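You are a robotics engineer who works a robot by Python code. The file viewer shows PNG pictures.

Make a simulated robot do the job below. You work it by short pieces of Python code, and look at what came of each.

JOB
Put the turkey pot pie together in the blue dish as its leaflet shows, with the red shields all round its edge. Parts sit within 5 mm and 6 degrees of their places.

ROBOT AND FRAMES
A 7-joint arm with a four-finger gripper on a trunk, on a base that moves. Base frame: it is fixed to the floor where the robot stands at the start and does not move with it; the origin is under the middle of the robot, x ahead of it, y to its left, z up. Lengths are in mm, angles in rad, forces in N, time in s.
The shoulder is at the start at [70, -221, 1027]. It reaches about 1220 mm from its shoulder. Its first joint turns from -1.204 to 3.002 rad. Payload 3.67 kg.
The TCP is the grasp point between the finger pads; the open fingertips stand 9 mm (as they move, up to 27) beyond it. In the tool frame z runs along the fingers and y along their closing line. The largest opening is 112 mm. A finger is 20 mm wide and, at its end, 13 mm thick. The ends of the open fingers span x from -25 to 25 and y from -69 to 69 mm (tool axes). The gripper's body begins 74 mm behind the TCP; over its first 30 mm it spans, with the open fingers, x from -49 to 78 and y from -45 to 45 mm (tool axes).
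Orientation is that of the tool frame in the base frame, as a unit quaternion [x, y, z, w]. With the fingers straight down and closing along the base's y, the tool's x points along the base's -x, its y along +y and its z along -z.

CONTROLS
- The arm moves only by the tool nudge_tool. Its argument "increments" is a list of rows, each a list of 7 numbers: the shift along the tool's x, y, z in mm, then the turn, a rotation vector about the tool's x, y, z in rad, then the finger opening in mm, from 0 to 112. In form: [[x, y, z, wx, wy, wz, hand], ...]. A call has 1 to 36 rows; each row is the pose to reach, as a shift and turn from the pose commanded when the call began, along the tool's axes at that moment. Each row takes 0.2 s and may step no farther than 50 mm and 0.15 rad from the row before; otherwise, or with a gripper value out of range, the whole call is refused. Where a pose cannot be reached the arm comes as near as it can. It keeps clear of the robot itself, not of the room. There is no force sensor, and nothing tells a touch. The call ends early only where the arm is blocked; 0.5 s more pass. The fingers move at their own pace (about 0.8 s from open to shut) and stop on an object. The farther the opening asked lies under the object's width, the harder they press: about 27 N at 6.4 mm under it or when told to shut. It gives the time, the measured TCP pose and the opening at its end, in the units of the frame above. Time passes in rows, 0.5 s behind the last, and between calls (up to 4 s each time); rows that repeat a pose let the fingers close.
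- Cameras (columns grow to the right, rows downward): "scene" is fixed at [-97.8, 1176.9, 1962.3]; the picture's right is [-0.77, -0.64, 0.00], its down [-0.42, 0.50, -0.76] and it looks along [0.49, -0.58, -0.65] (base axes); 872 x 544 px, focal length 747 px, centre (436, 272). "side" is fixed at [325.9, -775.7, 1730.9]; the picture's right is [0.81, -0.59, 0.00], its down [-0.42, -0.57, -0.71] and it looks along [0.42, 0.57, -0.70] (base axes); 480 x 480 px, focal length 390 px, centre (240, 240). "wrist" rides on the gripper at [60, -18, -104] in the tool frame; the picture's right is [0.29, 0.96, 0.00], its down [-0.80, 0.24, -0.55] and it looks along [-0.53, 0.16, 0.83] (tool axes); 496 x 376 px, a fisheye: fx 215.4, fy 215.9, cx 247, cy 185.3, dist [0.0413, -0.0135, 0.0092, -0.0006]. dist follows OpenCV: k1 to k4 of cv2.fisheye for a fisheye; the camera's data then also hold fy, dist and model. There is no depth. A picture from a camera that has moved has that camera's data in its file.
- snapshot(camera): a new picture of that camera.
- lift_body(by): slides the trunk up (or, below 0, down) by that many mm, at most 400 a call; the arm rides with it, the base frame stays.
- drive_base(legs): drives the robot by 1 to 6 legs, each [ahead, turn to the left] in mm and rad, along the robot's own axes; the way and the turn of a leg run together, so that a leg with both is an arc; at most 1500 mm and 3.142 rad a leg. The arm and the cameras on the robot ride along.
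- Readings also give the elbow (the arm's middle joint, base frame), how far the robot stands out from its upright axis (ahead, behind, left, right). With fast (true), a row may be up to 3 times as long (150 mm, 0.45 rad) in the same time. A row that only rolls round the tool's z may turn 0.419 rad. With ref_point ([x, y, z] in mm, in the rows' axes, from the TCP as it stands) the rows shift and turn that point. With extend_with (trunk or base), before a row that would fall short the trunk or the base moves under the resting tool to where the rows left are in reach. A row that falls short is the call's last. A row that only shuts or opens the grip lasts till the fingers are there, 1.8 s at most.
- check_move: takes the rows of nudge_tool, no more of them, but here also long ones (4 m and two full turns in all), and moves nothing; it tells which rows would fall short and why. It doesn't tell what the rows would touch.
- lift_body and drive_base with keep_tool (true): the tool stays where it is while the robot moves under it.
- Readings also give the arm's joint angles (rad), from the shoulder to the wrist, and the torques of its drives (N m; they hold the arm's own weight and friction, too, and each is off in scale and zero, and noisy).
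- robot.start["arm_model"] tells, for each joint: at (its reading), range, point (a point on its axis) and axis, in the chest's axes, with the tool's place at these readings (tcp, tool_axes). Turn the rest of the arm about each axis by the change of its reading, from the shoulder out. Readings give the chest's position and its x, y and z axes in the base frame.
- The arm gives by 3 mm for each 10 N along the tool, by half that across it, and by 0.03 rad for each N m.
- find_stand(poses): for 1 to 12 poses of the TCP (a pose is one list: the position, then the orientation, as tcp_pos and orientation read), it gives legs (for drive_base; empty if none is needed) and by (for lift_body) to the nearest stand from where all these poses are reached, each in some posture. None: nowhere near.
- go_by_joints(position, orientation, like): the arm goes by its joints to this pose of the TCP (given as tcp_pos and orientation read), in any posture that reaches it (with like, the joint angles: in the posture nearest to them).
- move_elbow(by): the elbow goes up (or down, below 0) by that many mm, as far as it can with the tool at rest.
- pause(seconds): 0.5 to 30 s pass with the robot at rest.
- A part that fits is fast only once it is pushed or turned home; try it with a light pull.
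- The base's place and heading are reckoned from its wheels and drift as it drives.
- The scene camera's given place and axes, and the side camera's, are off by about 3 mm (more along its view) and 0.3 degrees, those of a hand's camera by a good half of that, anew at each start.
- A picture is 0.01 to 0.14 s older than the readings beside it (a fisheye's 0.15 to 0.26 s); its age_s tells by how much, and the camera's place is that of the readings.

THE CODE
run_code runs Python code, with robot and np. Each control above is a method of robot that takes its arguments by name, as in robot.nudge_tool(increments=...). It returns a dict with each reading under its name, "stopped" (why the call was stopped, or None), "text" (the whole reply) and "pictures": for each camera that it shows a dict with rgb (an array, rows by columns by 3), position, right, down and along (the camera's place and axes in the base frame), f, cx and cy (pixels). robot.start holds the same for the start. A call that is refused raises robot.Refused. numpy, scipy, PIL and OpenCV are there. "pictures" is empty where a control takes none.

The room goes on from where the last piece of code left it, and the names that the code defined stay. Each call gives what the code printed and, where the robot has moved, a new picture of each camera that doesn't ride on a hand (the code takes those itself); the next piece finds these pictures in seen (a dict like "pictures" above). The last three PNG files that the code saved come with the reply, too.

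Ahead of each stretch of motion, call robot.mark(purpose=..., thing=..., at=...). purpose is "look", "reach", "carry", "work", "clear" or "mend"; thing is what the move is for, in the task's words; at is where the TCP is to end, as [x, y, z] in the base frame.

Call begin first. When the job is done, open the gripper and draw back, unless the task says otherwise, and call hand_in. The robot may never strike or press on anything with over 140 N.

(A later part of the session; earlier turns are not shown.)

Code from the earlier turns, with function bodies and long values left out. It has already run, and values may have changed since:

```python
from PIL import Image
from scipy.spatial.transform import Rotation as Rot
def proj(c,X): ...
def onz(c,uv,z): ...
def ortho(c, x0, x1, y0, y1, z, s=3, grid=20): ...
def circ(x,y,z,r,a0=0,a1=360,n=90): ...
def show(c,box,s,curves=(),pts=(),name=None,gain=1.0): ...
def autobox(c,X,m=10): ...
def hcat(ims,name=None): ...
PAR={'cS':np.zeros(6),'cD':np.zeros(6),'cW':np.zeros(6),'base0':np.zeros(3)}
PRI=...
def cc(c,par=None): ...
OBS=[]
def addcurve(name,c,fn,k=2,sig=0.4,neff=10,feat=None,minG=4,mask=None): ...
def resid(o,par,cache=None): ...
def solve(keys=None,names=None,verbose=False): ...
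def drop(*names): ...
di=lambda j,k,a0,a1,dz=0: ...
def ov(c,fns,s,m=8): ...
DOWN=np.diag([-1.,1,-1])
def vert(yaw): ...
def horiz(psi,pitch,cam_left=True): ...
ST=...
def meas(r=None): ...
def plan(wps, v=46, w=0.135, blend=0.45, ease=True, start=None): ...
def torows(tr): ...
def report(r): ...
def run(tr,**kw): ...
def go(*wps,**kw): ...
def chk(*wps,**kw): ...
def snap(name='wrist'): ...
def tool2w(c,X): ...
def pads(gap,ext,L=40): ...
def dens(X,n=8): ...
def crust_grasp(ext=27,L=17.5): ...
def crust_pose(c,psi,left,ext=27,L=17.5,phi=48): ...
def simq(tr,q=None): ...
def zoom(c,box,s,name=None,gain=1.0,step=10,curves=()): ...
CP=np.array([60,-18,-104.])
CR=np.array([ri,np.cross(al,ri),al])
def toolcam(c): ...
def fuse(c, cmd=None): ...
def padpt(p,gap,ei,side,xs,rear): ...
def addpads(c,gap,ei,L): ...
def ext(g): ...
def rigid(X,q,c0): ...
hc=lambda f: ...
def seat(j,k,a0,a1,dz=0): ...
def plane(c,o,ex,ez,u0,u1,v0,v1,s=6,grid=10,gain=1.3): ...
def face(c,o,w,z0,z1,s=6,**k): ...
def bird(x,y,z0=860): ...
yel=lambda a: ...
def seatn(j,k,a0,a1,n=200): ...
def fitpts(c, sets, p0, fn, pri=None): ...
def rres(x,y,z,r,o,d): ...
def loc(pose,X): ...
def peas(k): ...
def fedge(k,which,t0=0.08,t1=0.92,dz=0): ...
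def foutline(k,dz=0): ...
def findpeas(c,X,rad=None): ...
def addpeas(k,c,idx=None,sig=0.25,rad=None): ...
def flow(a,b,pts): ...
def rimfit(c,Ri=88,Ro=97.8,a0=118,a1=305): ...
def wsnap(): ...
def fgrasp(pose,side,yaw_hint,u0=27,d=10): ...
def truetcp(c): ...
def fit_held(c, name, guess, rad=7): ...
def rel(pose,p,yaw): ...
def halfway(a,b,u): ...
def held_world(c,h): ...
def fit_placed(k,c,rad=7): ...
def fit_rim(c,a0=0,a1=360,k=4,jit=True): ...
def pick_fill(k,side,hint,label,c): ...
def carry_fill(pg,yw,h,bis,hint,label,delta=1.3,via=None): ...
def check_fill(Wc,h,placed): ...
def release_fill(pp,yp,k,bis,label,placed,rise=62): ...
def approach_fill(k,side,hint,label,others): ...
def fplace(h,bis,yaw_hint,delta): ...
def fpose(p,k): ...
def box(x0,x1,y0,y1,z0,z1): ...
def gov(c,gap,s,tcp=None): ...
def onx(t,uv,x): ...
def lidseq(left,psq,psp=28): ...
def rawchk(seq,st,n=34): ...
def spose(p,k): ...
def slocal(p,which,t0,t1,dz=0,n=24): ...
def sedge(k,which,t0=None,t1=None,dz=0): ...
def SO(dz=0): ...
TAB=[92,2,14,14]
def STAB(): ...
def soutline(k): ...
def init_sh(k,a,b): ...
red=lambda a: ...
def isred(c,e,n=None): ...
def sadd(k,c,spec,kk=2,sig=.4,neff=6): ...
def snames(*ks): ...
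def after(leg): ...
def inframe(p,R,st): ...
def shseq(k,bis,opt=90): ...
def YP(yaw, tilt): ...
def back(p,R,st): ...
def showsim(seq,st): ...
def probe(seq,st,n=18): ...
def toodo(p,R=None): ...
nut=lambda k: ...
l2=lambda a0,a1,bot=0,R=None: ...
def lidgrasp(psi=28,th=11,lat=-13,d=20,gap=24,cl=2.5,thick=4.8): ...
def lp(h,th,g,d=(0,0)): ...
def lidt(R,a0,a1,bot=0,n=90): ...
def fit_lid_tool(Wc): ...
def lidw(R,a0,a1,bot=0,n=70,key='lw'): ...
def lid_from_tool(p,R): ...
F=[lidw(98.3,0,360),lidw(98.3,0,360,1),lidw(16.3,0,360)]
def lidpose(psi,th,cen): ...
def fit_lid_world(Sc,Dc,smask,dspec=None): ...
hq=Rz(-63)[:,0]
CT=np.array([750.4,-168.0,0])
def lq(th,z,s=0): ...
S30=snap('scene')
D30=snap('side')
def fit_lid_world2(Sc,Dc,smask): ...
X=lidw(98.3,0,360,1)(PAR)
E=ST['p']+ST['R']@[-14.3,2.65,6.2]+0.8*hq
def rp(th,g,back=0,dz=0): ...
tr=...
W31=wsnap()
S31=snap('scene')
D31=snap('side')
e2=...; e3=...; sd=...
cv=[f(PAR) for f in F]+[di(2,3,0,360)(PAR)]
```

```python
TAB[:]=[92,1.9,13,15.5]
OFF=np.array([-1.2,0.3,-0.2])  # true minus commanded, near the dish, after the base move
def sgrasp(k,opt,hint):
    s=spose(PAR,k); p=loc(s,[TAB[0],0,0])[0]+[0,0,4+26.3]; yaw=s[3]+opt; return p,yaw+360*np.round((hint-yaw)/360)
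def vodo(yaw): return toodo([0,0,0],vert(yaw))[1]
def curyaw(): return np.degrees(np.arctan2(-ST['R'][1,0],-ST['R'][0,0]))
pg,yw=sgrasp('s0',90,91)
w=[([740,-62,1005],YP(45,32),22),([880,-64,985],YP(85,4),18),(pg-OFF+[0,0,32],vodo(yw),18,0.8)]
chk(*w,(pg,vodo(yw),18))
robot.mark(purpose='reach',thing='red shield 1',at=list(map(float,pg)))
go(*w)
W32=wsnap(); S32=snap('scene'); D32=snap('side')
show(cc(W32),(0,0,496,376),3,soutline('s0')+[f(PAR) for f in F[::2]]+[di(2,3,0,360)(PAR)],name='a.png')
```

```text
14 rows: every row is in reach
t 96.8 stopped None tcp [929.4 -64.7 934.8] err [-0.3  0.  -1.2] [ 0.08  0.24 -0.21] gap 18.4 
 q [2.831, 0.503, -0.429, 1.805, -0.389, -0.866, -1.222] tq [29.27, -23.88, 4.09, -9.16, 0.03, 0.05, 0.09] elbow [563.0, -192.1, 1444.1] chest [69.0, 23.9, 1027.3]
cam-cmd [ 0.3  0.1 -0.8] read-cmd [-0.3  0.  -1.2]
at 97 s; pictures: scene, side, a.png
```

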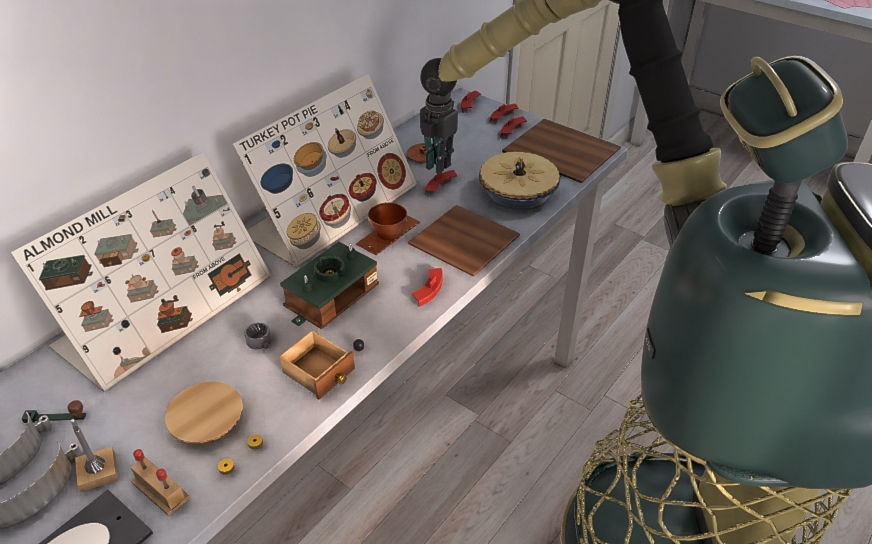

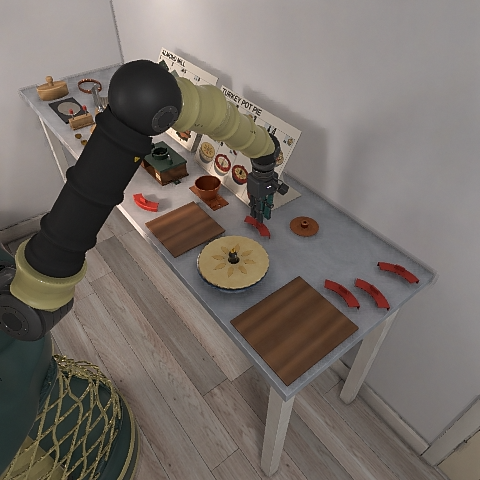

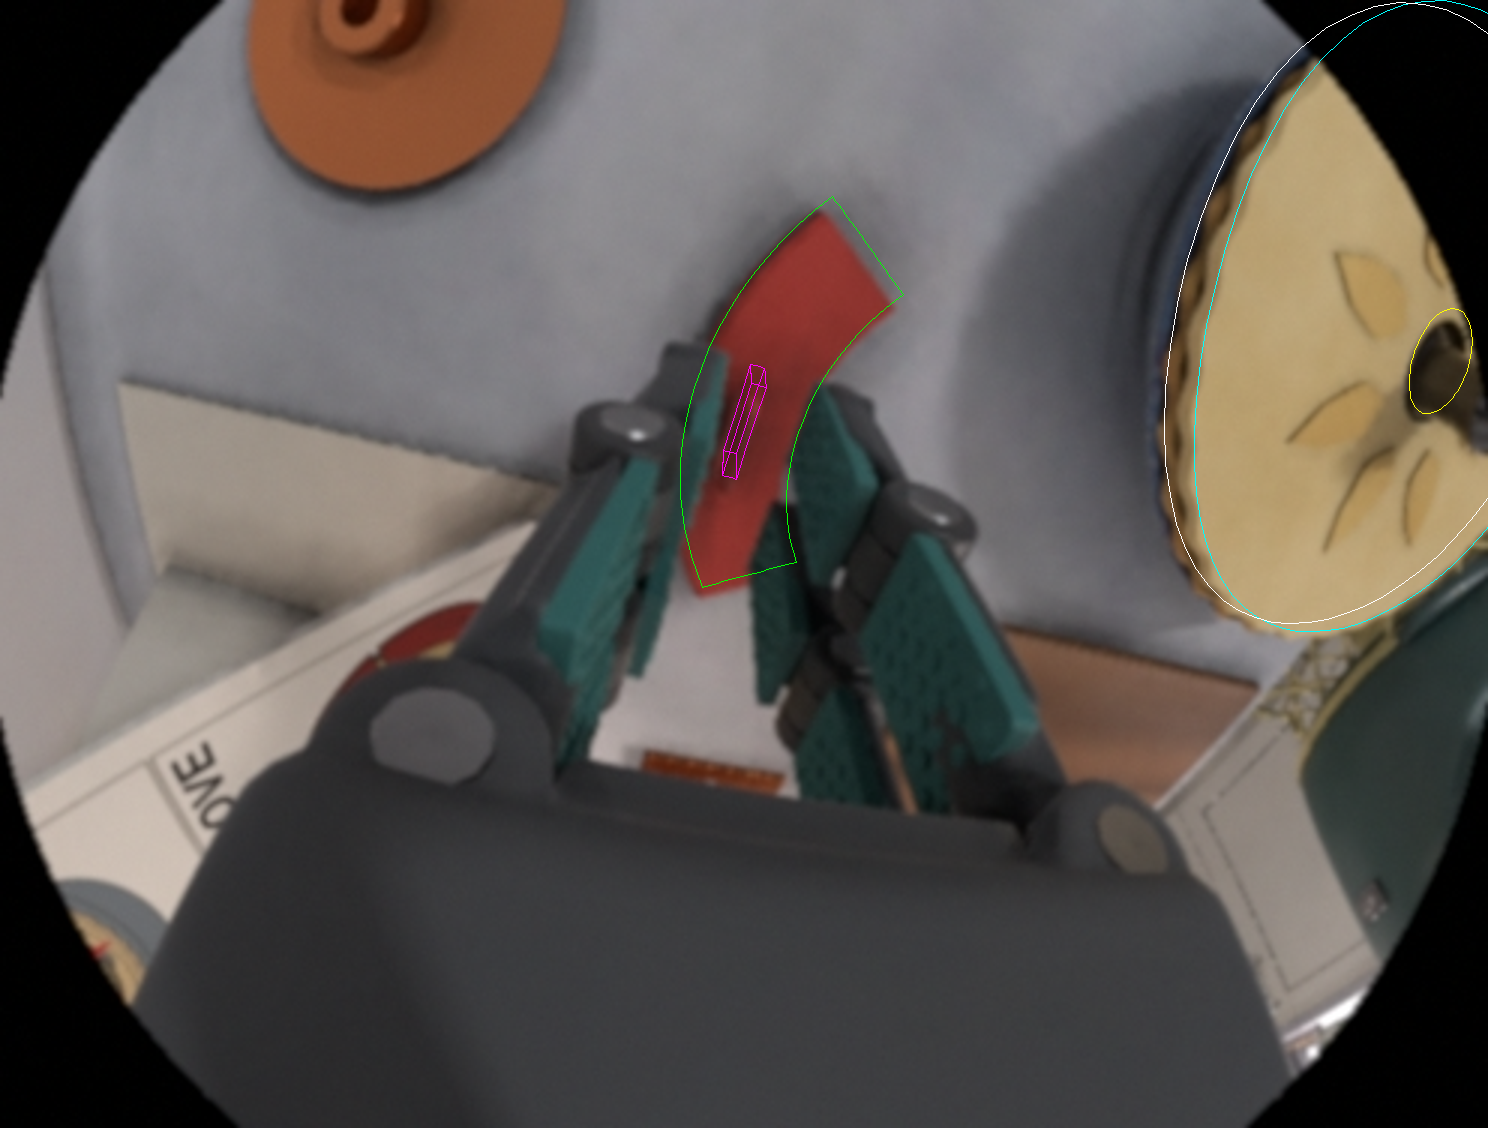

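```python
import inspect
c=W32; print(c['jit'],c.get('base'),PAR[c['jit']],PRI[c['jit']],PAR['b1'],PRI.get('b1'),PAR['pad'],TAB)
print(truetcp(c)[0], Rot.from_matrix(truetcp(c)[1]@vert(91.3).T).as_rotvec())
H,Wd=c['rgb'].shape[:2]
show(cc(c),(0,0,Wd,H),3,soutline('s0')+[lidw(F[0],0,360,0)(PAR)] if False else soutline('s0'),name='a.png')
```

```text
j35 b1 [0. 0. 0. 0. 0. 0.] (array([0., 0., 0., 0., 0., 0.]), array([0.8  , 0.8  , 0.8  , 0.002, 0.002, 0.002])) [-0.439  1.07  -0.002] (array([0., 0., 0.]), array([15.  , 15.  ,  0.03])) [24.568  5.749  1.282 45.133  8.446 26.083  1.858 15.873] [92, 1.9, 13, 15.5]
[929.452 -63.877 935.013] [ 0.001  0.003 -0.002]
at 97 s; pictures: a.png
```

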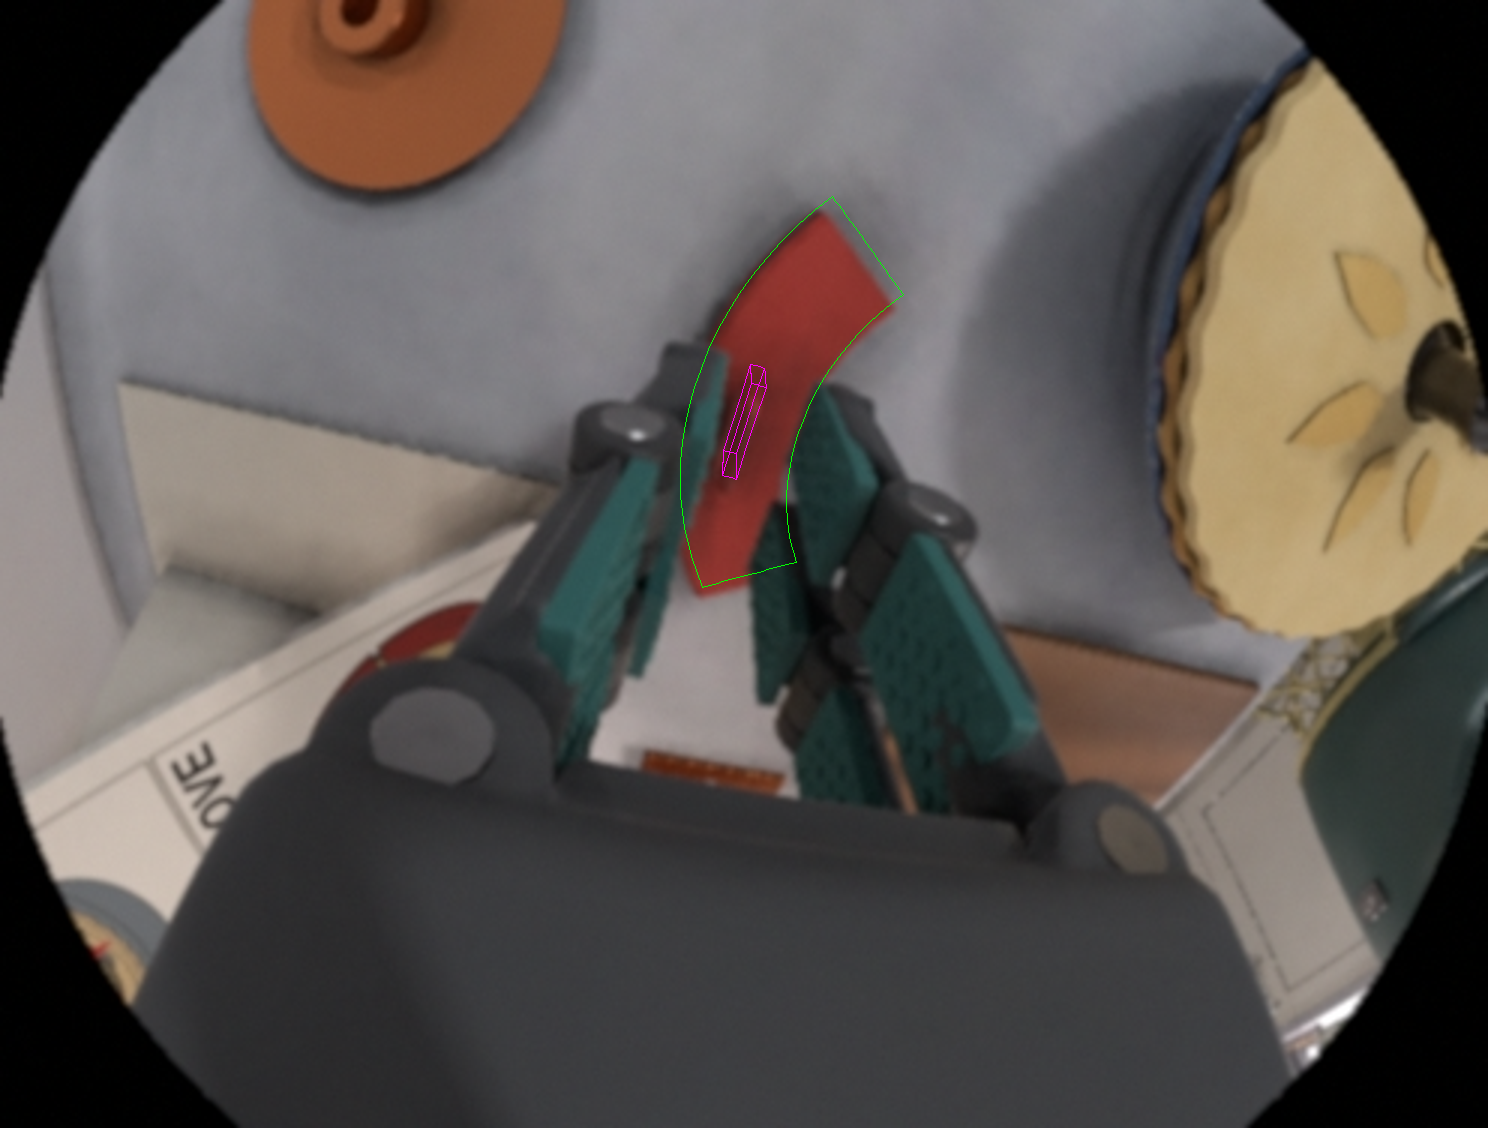

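```python
c=W32; j=c['jit']; PRI[j]=(np.zeros(6),np.array([2.5,2.5,2.5,.002,.002,.002]))
print([ (o[0],o[1]['kind']) for o in OBS if o[0] in snames('s0')])
PAR[j][:]=0
for it in range(3):
    kk=6 if it==0 else 3
    e=sadd('s0',c,[('o',.03,.3),('i',.03,.3),('-',.15,.85),('+',.55,.9)],kk)
    solve([j],set(o[0] for o in OBS if o[1] is c),verbose=True)
    print(truetcp(c)[0].round(2),PAR[j].round(4))
print(F)
show(cc(c),(150,0,496,250),5,soutline('s0')+[lidw(98.3,-90,90)(PAR),di(2,3,-90,90)(PAR)],e,name='a.png')
```

```text
[('s0o0.05', 'D'), ('s0o0.7', 'D'), ('s0iNone', 'D'), ('s0+None', 'D'), ('s0-None', 'D'), ('s0o0.05', 'S'), ('s0o0.7', 'S'), ('s0iNone', 'S'), ('s0+None', 'S'), ('s0-None', 'S'), ('s0o0.05', 'W'), ('s0i0.05', 'W'), ('s0-None', 'W'), ('s0o0.05', 'W'), ('s0o0.7', 'W'), ('s0iNone', 'W'), ('s0-None', 'W'), ('s0o0.05', 'W'), ('s0i0.05', 'W'), ('s0-None', 'W'), ('s0+None', 'W')]
s0o0.03 W 24 0.2 | s0i0.03 W 23 0.26 | s0-0.15 W 24 0.1 | s0+0.55 W 24 0.21 | 
[928.38 -67.72 932.62] [ 2.166 -4.111  0.119  0.    -0.     0.001]
s0o0.03 W 24 0.15 | s0i0.03 W 24 0.36 | s0-0.15 W 24 0.07 | s0+0.55 W 24 0.15 | 
[928.26 -67.68 932.59] [ 2.259 -4.055  0.195 -0.    -0.     0.001]
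s0o0.03 W 24 0.15 | s0i0.03 W 24 0.36 | s0-0.15 W 24 0.08 | s0+0.55 W 24 0.16 | 
[928.26 -67.68 932.59] [ 2.258 -4.053  0.194 -0.    -0.     0.001]
[<function lidw.<locals>.<lambda> at 0x7f941a342ca0>, <function lidw.<locals>.<lambda> at 0x7f941a169c60>, <function lidw.<locals>.<lambda> at 0x7f941a169d00>]
at 97 s; pictures: a.png
```

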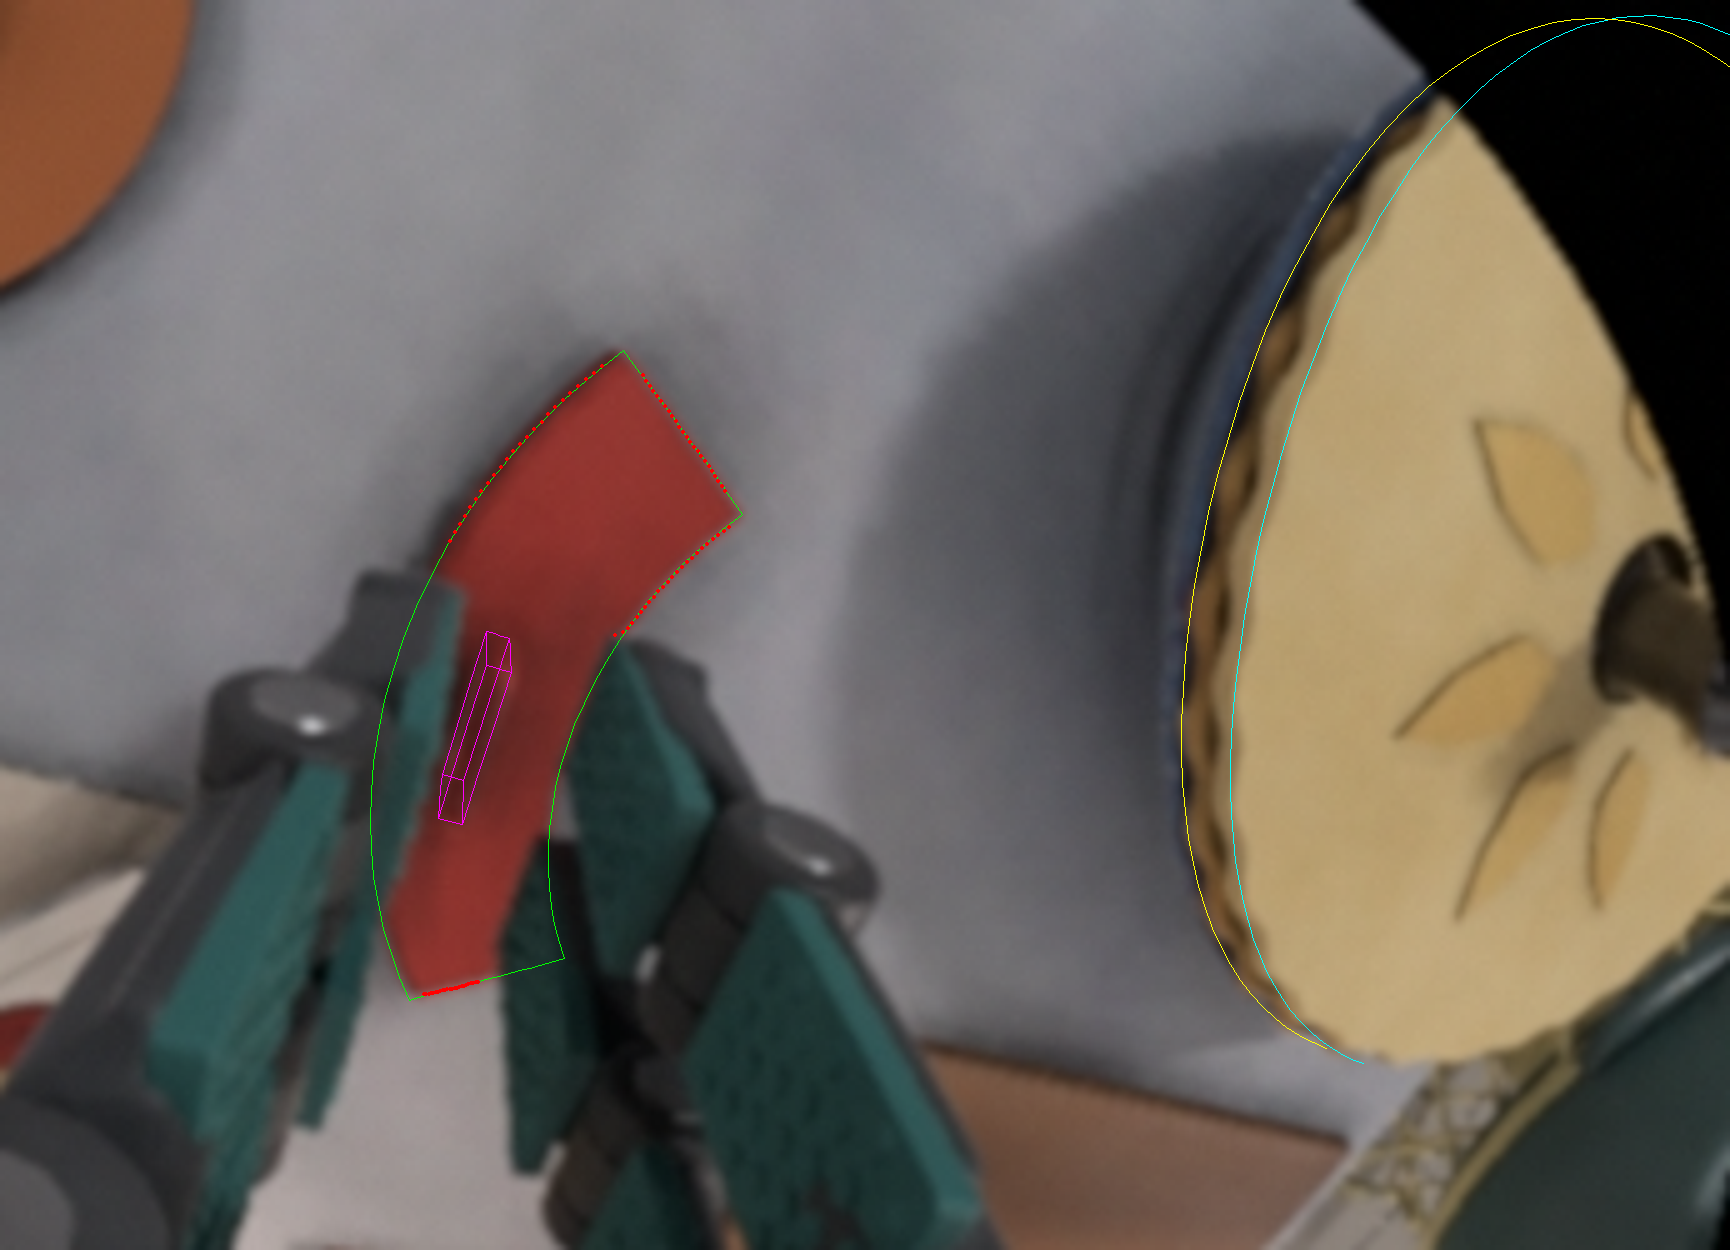

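```python
c=W32; j=c['jit']
print([ (o[0],o[1]['kind'],o[1].get('jit')) for o in OBS if 'lw' in o[0] or 'lid' in o[0]][:30])
print(PAR['dish'],PAR['lw'],PAR['dknob'],PAR['pad'])
print(c['raw'][0], c['raw'][1][0], c['tcp'][0])
ims=[]
for k in (S32,D32):
    k=cc(k); p,R=truetcp(c); u=proj(k,p[None])[0]; b=(int(u[0])-45,int(u[1])-45,int(u[0])+45,int(u[1])+45)
    ext_=ext(18); tips=[]
    for s in (-1,1):
        tips.append(np.array([[-25,s*9,ext_],[25,s*9,ext_],[25,s*22,ext_],[-25,s*22,ext_],[-25,s*9,ext_]])@R.T+p)
    ims.append(show(k,b,10,tips+soutline('s0')))
hcat(ims).save('a.png') if not isinstance(hcat(ims),type(None)) else None
```

```text
[('lidc', 'S', None), ('lidc', 'W', 'j0'), ('lw1', 'S', None), ('lw4', 'D', None), ('lw5', 'D', None), ('lw6', 'D', None), ('lw7', 'W', 'j34'), ('lw8', 'W', 'j34'), ('lw9', 'W', 'j34')]
[ 750.067 -168.56   903.923  100.802   91.662  864.      73.   ] [ 751.761 -170.413  914.354   -0.      -0.001] [634.451 579.538 882.227] [24.568  5.749  1.282 45.133  8.446 26.083  1.858 15.873]
[ 949.7 -124.3 1039.1] [929.4 -64.7 934.8] [929.721 -64.651 935.013]
at 97 s; pictures: a.png
```

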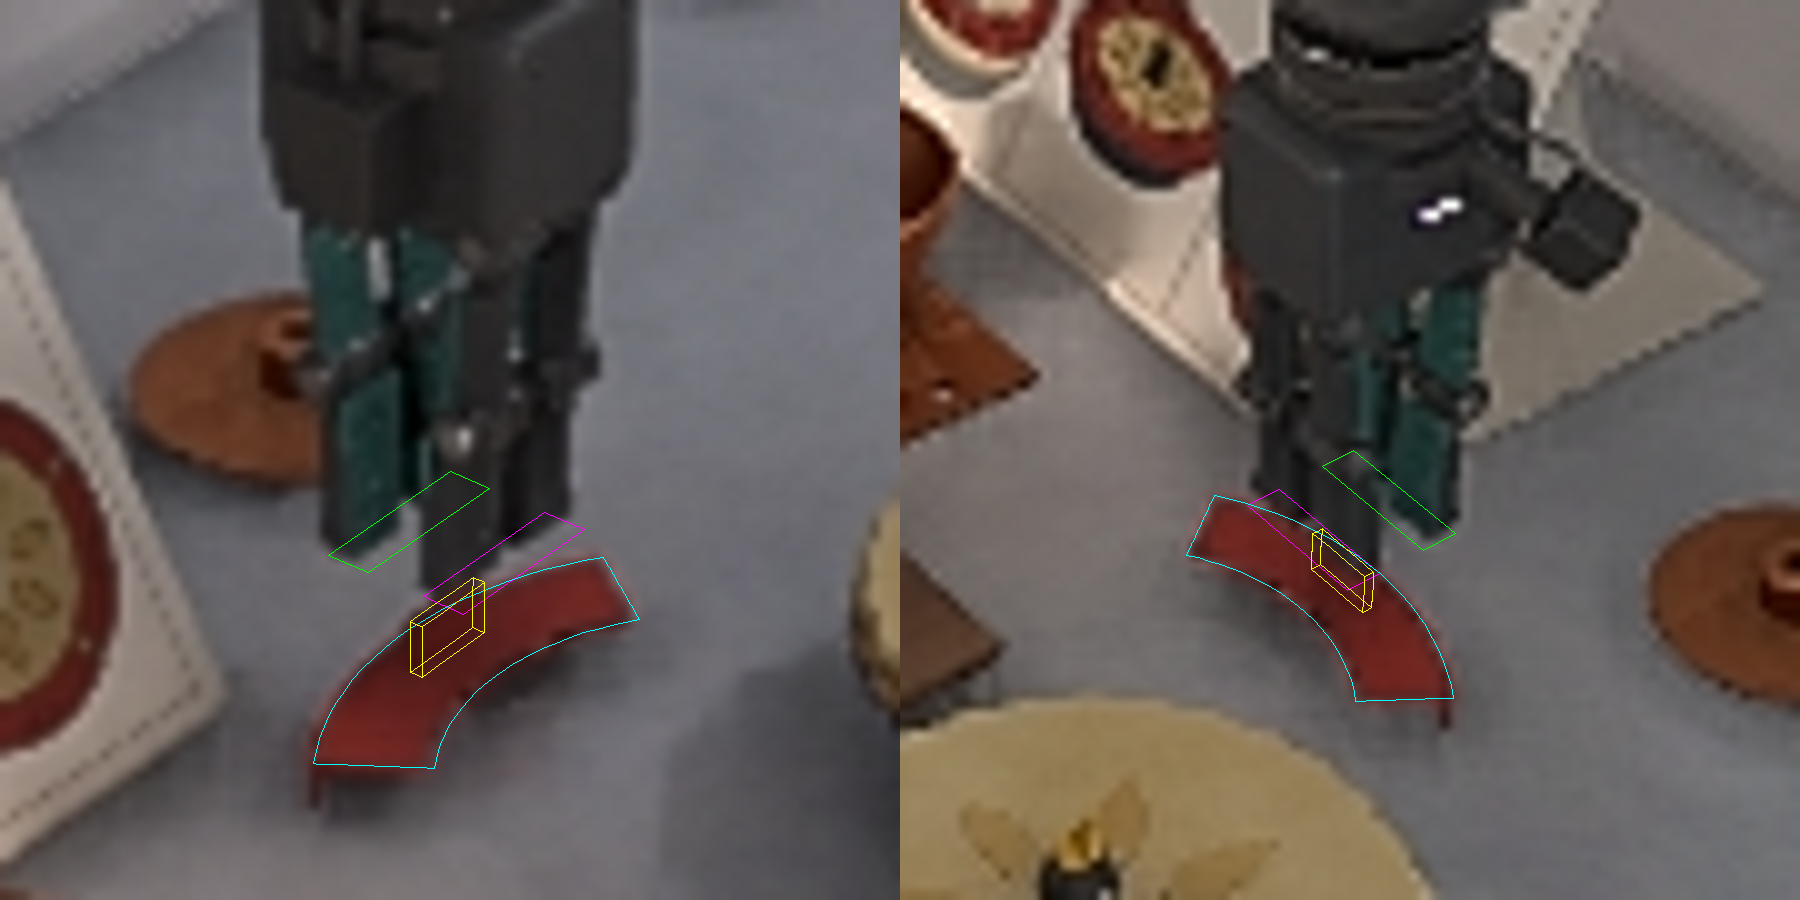

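```python
W33=wsnap(); W33['base']='b1'
print(W33['raw'][0],W33['raw'][1][0],W33.get('age_s'),W32.get('age_s'))
print(np.abs(W33['rgb'].astype(int)-W32['rgb']).mean())
print(Rot.from_matrix(W33['tcp'][1]@vodo(91.3).T).as_rotvec(), Rot.from_matrix(ST['R']@vodo(91.3).T).as_rotvec())
print(ST['r']['text'])
d=np.clip(128+2*(W33['rgb'].astype(int)-W32['rgb']),0,255).astype('u1')
hcat([Image.fromarray(W33['rgb']).resize((930,705)),Image.fromarray(d).resize((930,705))]).save('a.png')
```

```text
cam-cmd [ 0.3  0.1 -0.8] read-cmd [-0.3  0.  -1.2]
[ 949.7 -124.3 1039.1] [929.4 -64.7 934.8] 0.169 0.169
6.334825769274765
[ 0.001  0.003 -0.002] [ 0.    -0.     0.001]
clock: 96.8
tcp_pos: [929.4, -64.7, 934.8]
orientation: [0.715, -0.7, -0.002, 0.001]
finger_gap: 18.4
joint angles: [2.831, 0.503, -0.429, 1.805, -0.389, -0.866, -1.222]
joint torques: [29.27, -23.88, 4.09, -9.16, 0.03, 0.05, 0.09]
elbow: [563.0, -192.1, 1444.1]
joints allow a turn about the tool's z of: [5.411, -2.094]
trunk travel left (down, up): [-475.0, 365.0]
robot x, y, heading: [64.7, 22.4, 0.696]
stands out: [666.0, 280.0, 300.0, 705.0]
chest position: [69.0, 23.9, 1027.3]
chest axes: [[0.7658, 0.6431, -0.0001], [-0.6431, 0.7658, 0.0006], [0.0005, -0.0004, 1.0]]
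at 97 s; pictures: a.png
```

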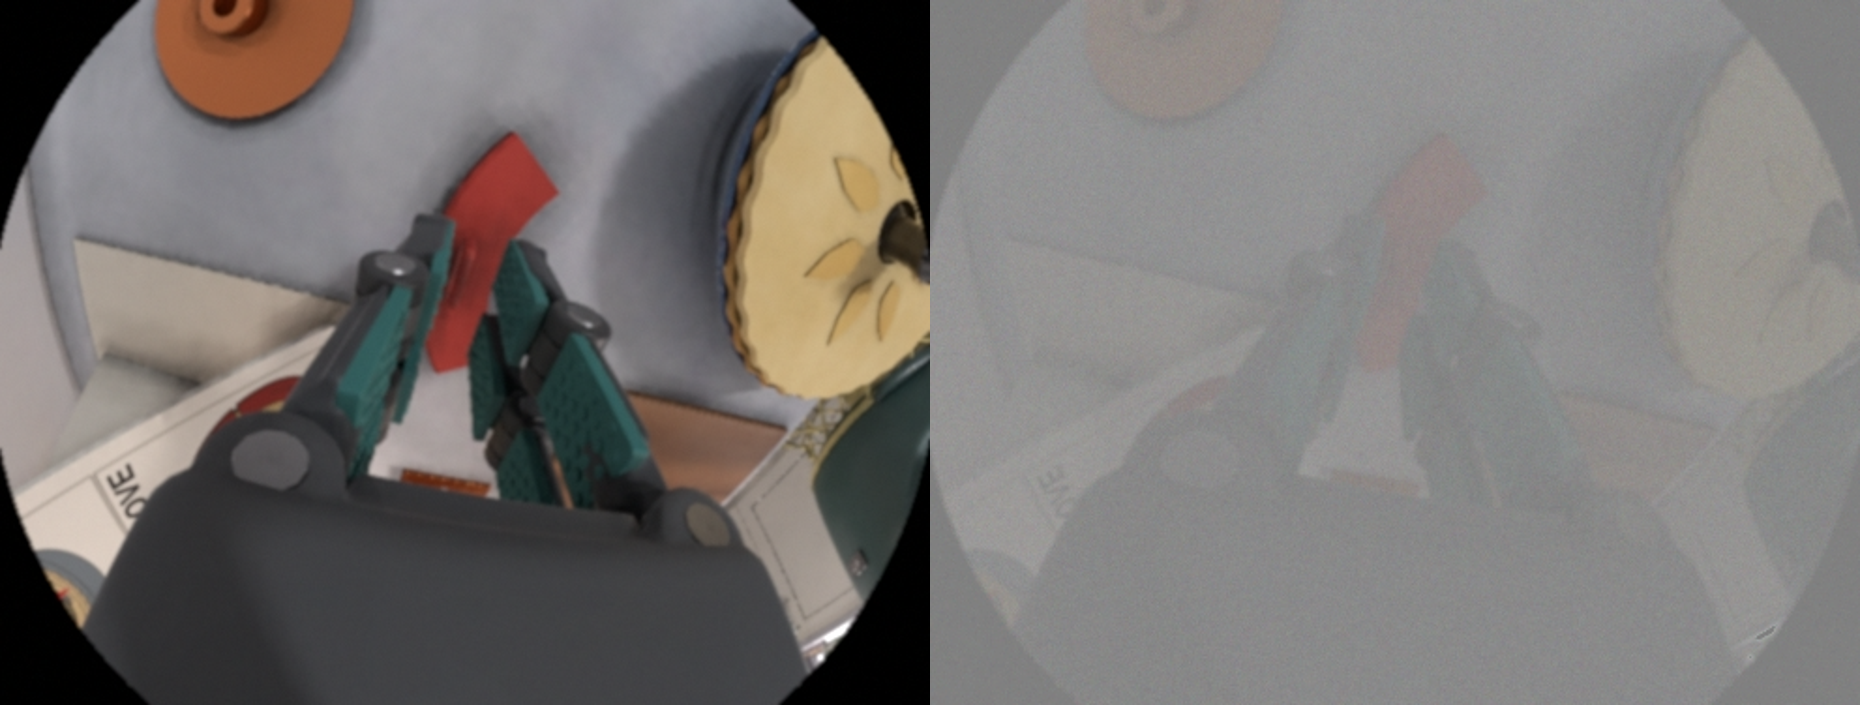

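```python
c=W32; j=c['jit']
PRI[j]=(np.zeros(6),np.array([2.5,2.5,2.5,.012,.012,.012]))
# brown disc: top edge circle
def disc(a0,a1,dz=0): return lambda p:circ(p['bd'][0],p['bd'][1],p['bd'][2]+dz,p['bd'][3],a0,a1,40)
print(onz(cc(c),np.array([[83,15],[125,63],[187,10.]]),864) if True else 0)
ims=[]
for k in (S32,D32):
    k=cc(k); u=proj(k,np.array([[1050,-150,865.]]))[0]; b=(int(u[0])-30,int(u[1])-30,int(u[0])+30,int(u[1])+30)
    ims.append(show(k,b,10,[circ(1050,-150,863,50,0,360,60)]))
ims.append(show(cc(c),(70,0,220,150),4,[circ(1050,-150,863,50,0,360,60)]))
hcat(ims).save('a.png')
```

```text
[[1094.046 -139.074  864.   ]
 [1042.657 -101.828  864.   ]
 [1000.525 -151.255  864.   ]]
at 97 s; pictures: a.png
```

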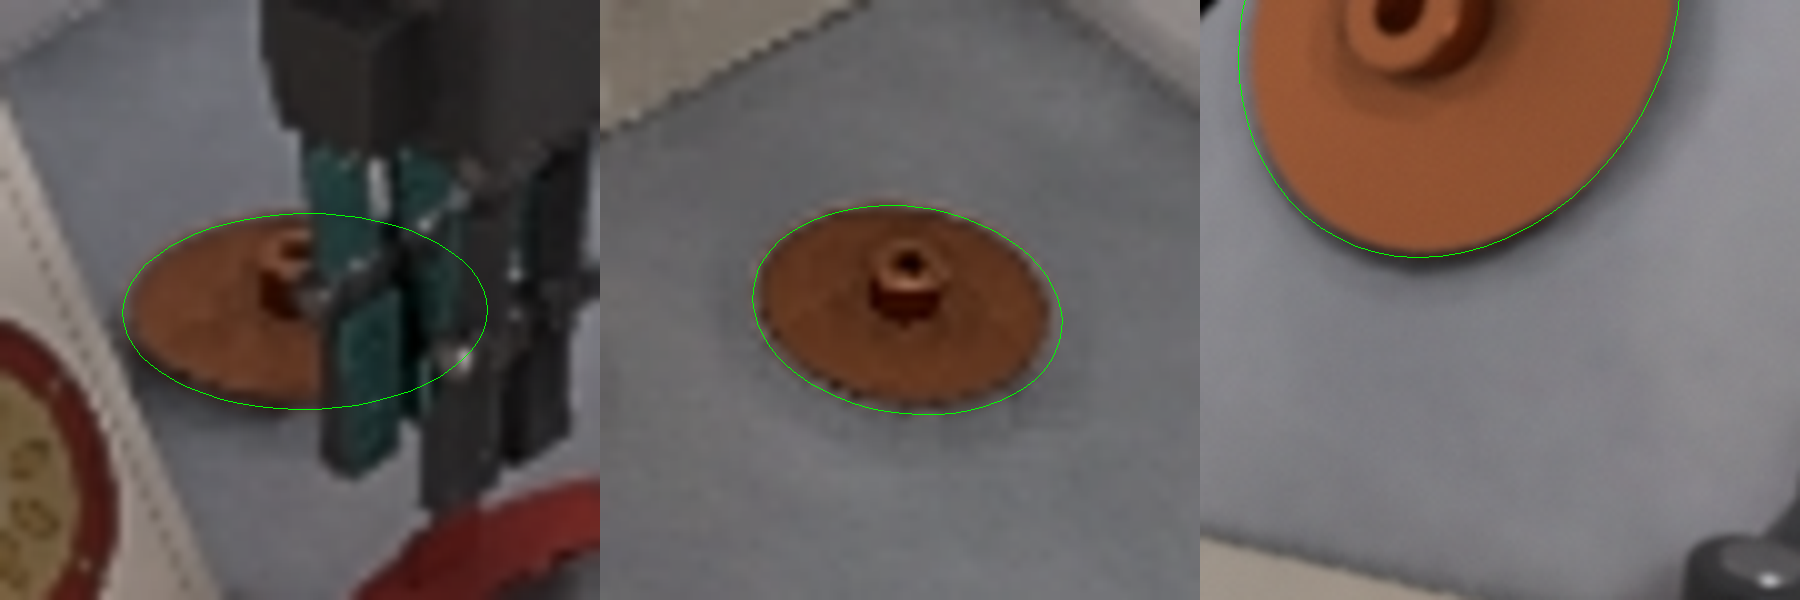

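```python
c=W32; j=c['jit']
PAR['bd']=np.array([1050,-150,864.5,48.]); PRI['bd']=(PAR['bd'].copy(),np.array([5,5,3,3.]))
brown=lambda I:I[...,0]-I[...,2]
for it in range(3):
    kk=3 if it==0 else 2
    e1=addcurve('bd1',D32,disc(0,360),2,feat=brown,neff=12)
    e2=addcurve('bd2',S32,disc(-20,110),2,feat=brown,neff=6)
    e3=addcurve('bd3',c,disc(0,170),kk+1,feat=brown,neff=8,mask=lambda e:(e[:,1]>4))
    e4=addcurve('lwA',c,lidw(98.3,60,150),kk,feat=yel,neff=5,sig=.8)
    e5=addcurve('diA',c,di(2,3,-45,25),kk,feat=lambda I:I[...,2]-I[...,0],neff=0.01,sig=.8)
    nm=set(o[0] for o in OBS if o[1] is c)|{'bd1','bd2'}
    sd=solve([j,'bd'],nm,verbose=False)
    p,R=truetcp(c); print(p.round(2),Rot.from_matrix(R@vert(91.3).T).as_rotvec().round(4),PAR['bd'].round(1),sd[j].round(4))
for o in OBS:
    if o[1] is c: print(o[0],np.sqrt(np.mean(resid(o,PAR)**2)).round(2),np.mean(resid(o,PAR)).round(2))
show(cc(c),(60,0,496,250),4,soutline('s0')+[lidw(98.3,-90,180)(PAR),di(2,3,-90,90)(PAR),disc(0,360)(PAR),lidw(16.3,0,360)(PAR)],np.vstack([e3,e4]),name='a.png')
```

```text
[928.49 -67.09 933.45] [-0.009  0.004  0.001] [1048.5 -148.7  865.    47.3] [0.726 0.846 0.439 0.005 0.005 0.002]
[928.48 -67.1  933.46] [-0.009  0.004  0.001] [1048.5 -148.7  865.    47.3] [0.709 0.843 0.438 0.005 0.004 0.002]
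[928.48 -67.1  933.46] [-0.009  0.004  0.001] [1048.5 -148.7  865.    47.3] [0.709 0.843 0.438 0.005 0.004 0.002]
s0o0.03 0.28 0.27
s0i0.03 0.44 -0.27
s0-0.15 0.09 -0.07
s0+0.55 0.11 0.03
bd3 0.13 0.03
lwA 1.09 -0.63
diA 1.65 -1.59
at 97 s; pictures: a.png
```

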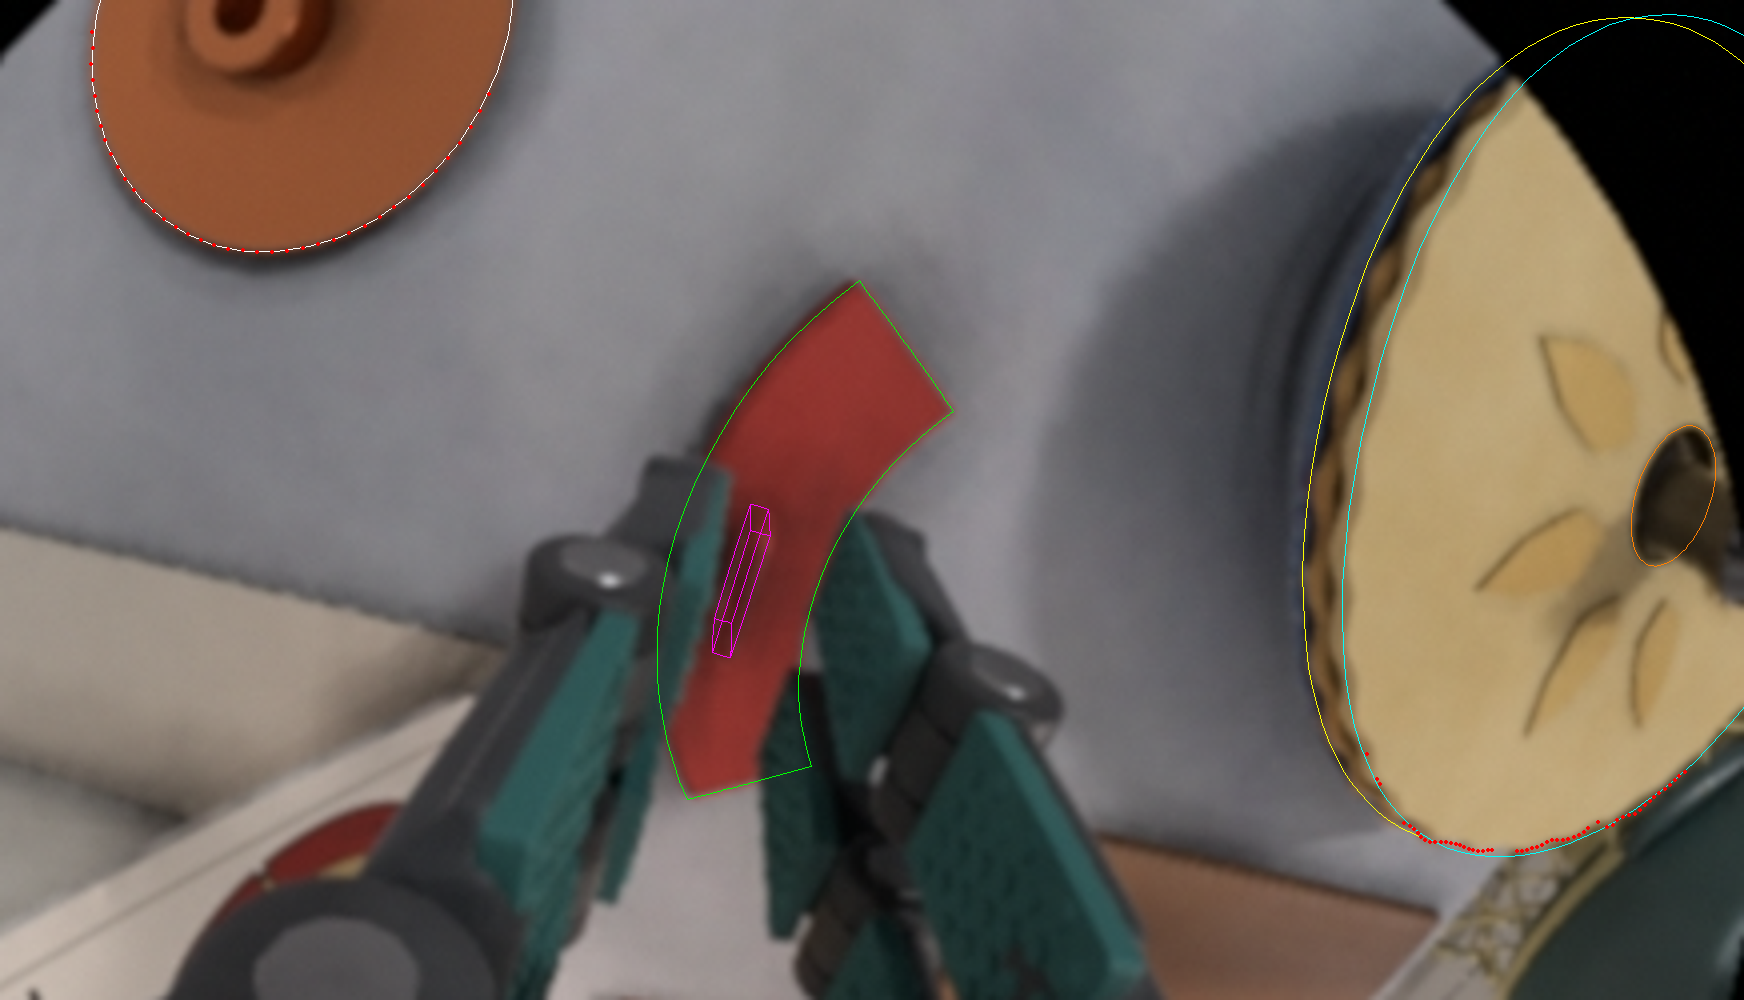

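```python
pg,yw=sgrasp('s0',90,91); print(pg,yw)
cmd=pg-np.array([-1.2,-2.3,-1.6]); print(cmd)
robot.mark(purpose='reach',thing='red shield 1',at=[float(x) for x in cmd])
R=ST['R']
tr=plan([(cmd+[0,0,12],R,18,0.5),(cmd,R,18,0.35)]); print(len(tr))
tr+= [(cmd,R,0)]
run(tr)
W34=wsnap(); W34['base']='b1'
H,Wd=W34['rgb'].shape[:2]
W34_=dict(W34)
show(cc(W34),(100,0,400,260),5,soutline('s0'),name='a.png')
```

```text
[928.502 -64.432 903.806] 91.32930904904188
[929.702 -62.132 905.406]
3
t 98.4 stopped None tcp [927.7 -62.5 905.7] err [-2.  -0.4  0.3] [-0.    0.16 -0.21] gap 5.4 
 q [2.793, 0.515, -0.424, 1.82, -0.398, -0.81, -1.211] tq [29.1, -23.54, 4.44, -9.09, 0.08, -0.19, 0.01] elbow [580.2, -189.5, 1432.7] chest [69.2, 24.0, 1027.3]
cam-cmd [-1.1  0.1  0.5] read-cmd [-2.  -0.4  0.3]
at 98 s; pictures: scene, side, a.png
```

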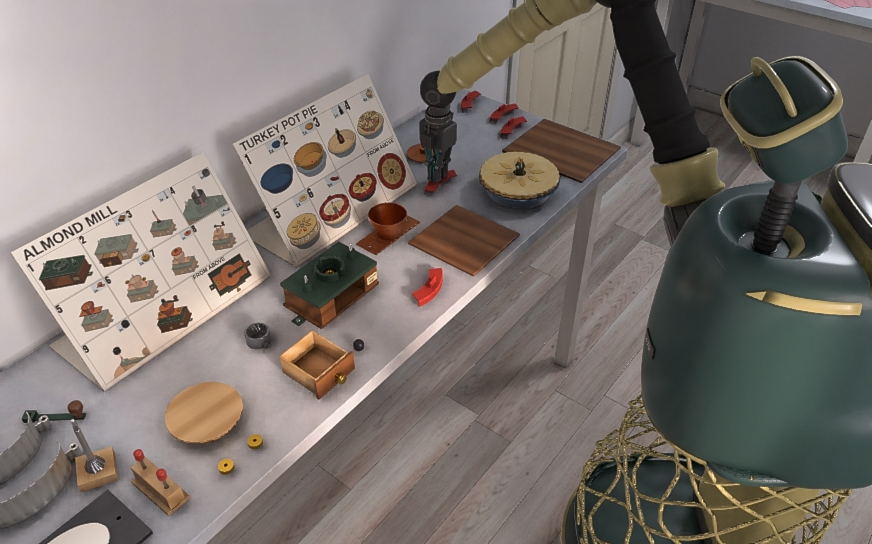

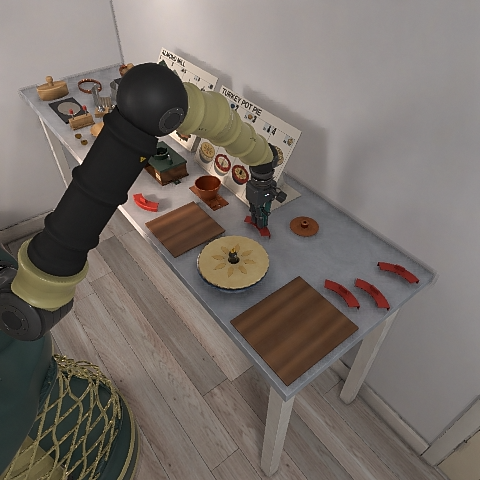

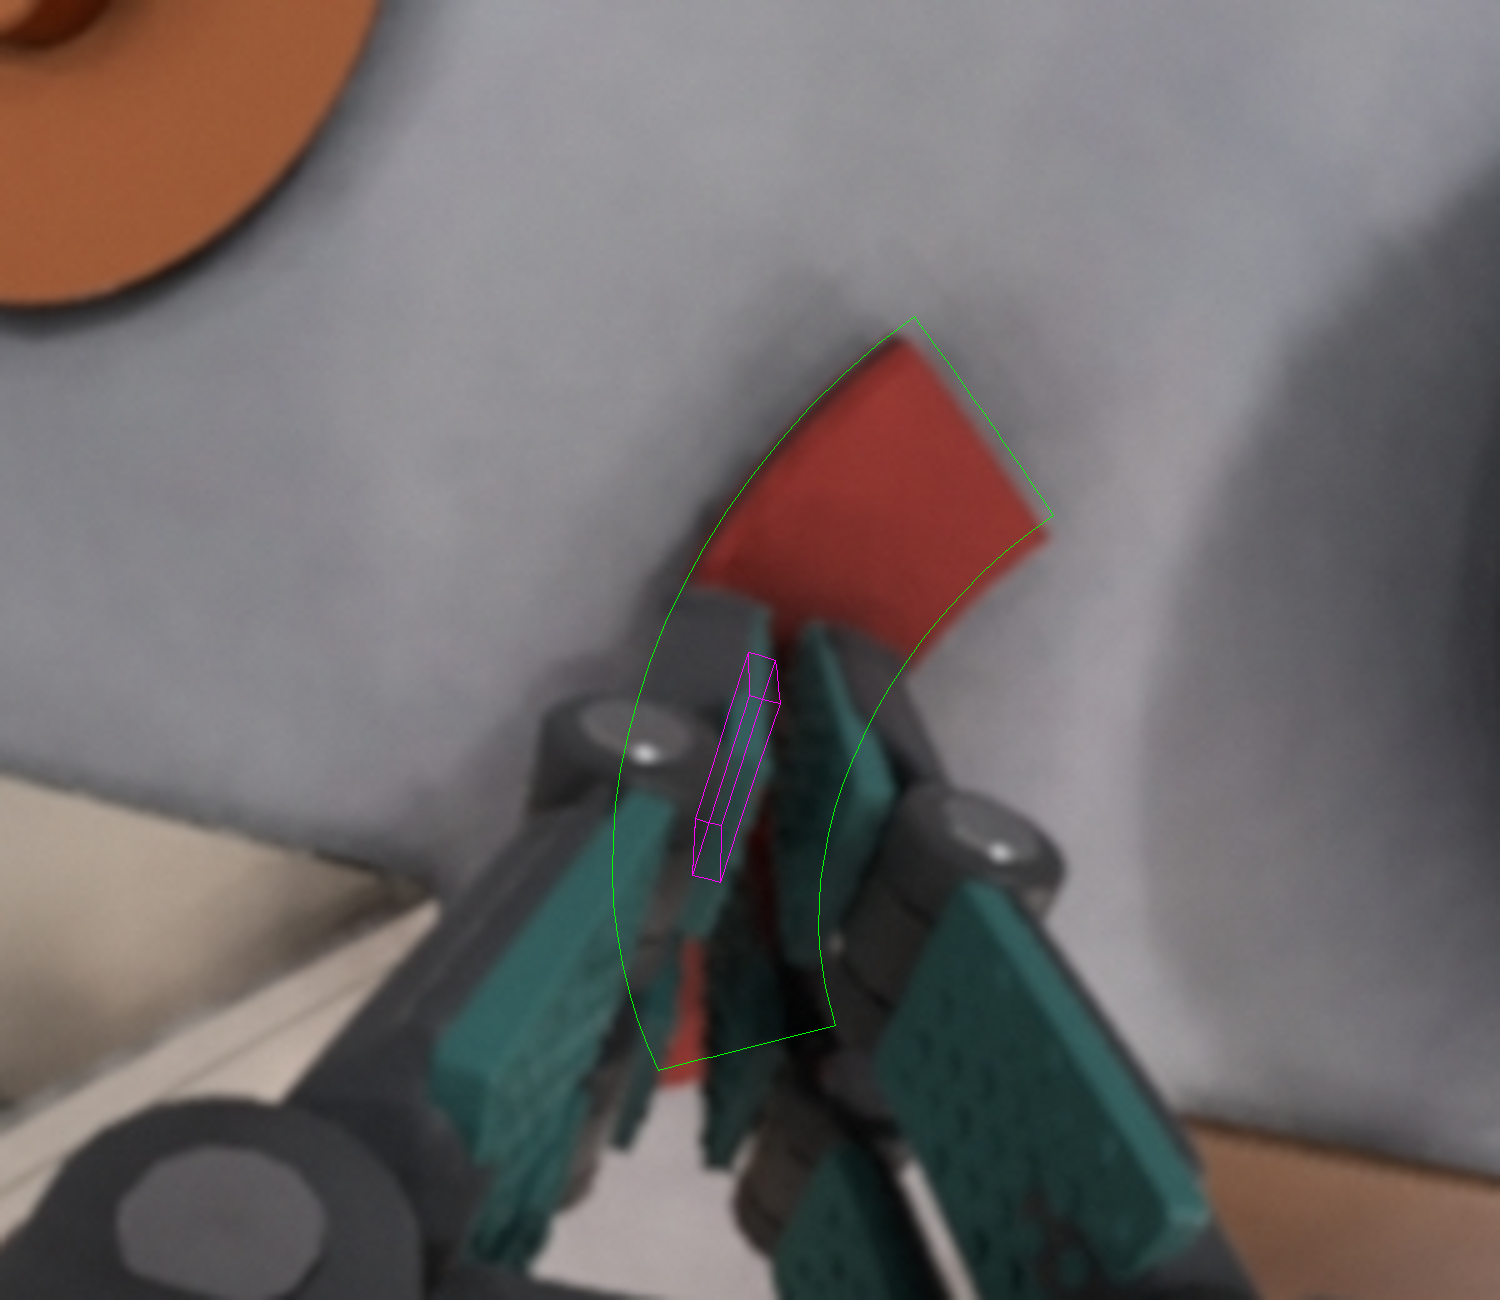

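```python
def flipcam(c):
    o=dict(c); A=CR@DOWN.T; o.update(position=DOWN@CP,right=A[0],down=A[1],along=A[2],kind='W'); o.pop('jit',None); o.pop('base',None); return o
SPEC=[('o',.03,.27),('i',.03,.22),('-',.12,.88),('+',.8,.95)]
def sheld(key,c,opt=90,z0=-30.3,tilt=0.01,zs=3,spec=SPEC):
    fc=flipcam(c); b=-opt
    if key not in PAR: PAR[key]=np.array([-92*np.cos(np.radians(b)),-92*np.sin(np.radians(b)),z0,b,0,0.])
    PRI[key]=(np.array([PAR[key][0],PAR[key][1],z0,b,0,0.]),np.array([6,6,zs,2,tilt,tilt]))
    OBS[:]=[o for o in OBS if o[0][:2]!=key]
    for it in range(3):
        e=sadd(key,fc,spec,5 if it==0 else 2.5); sd=solve([key],snames(key))
    print(key,PAR[key].round(3),'sd',sd[key].round(3),'tab',loc(PAR[key],[92,0,0])[0].round(2))
    print([(o[0],np.mean(resid(o,PAR)).round(2),np.std(resid(o,PAR)).round(2)) for o in OBS if o[0][:2]==key])
    return fc,e
fc,e=sheld('h0',W34)
show(cc(fc),(100,0,400,260),5,soutline('h0'),e,name='a.png')
```

```text
h0 [ -0.635  90.742 -28.446 -89.989   0.001   0.006] sd [0.675 0.348 0.753 0.46  0.01  0.008] tab [ -0.62  -1.26 -28.5 ]
[('h0o0.03', np.float64(0.06), np.float64(0.12)), ('h0i0.03', np.float64(-0.08), np.float64(0.08)), ('h0-0.12', np.float64(-0.03), np.float64(0.07)), ('h0+0.8', np.float64(0.05), np.float64(0.1))]
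at 98 s; pictures: a.png
```

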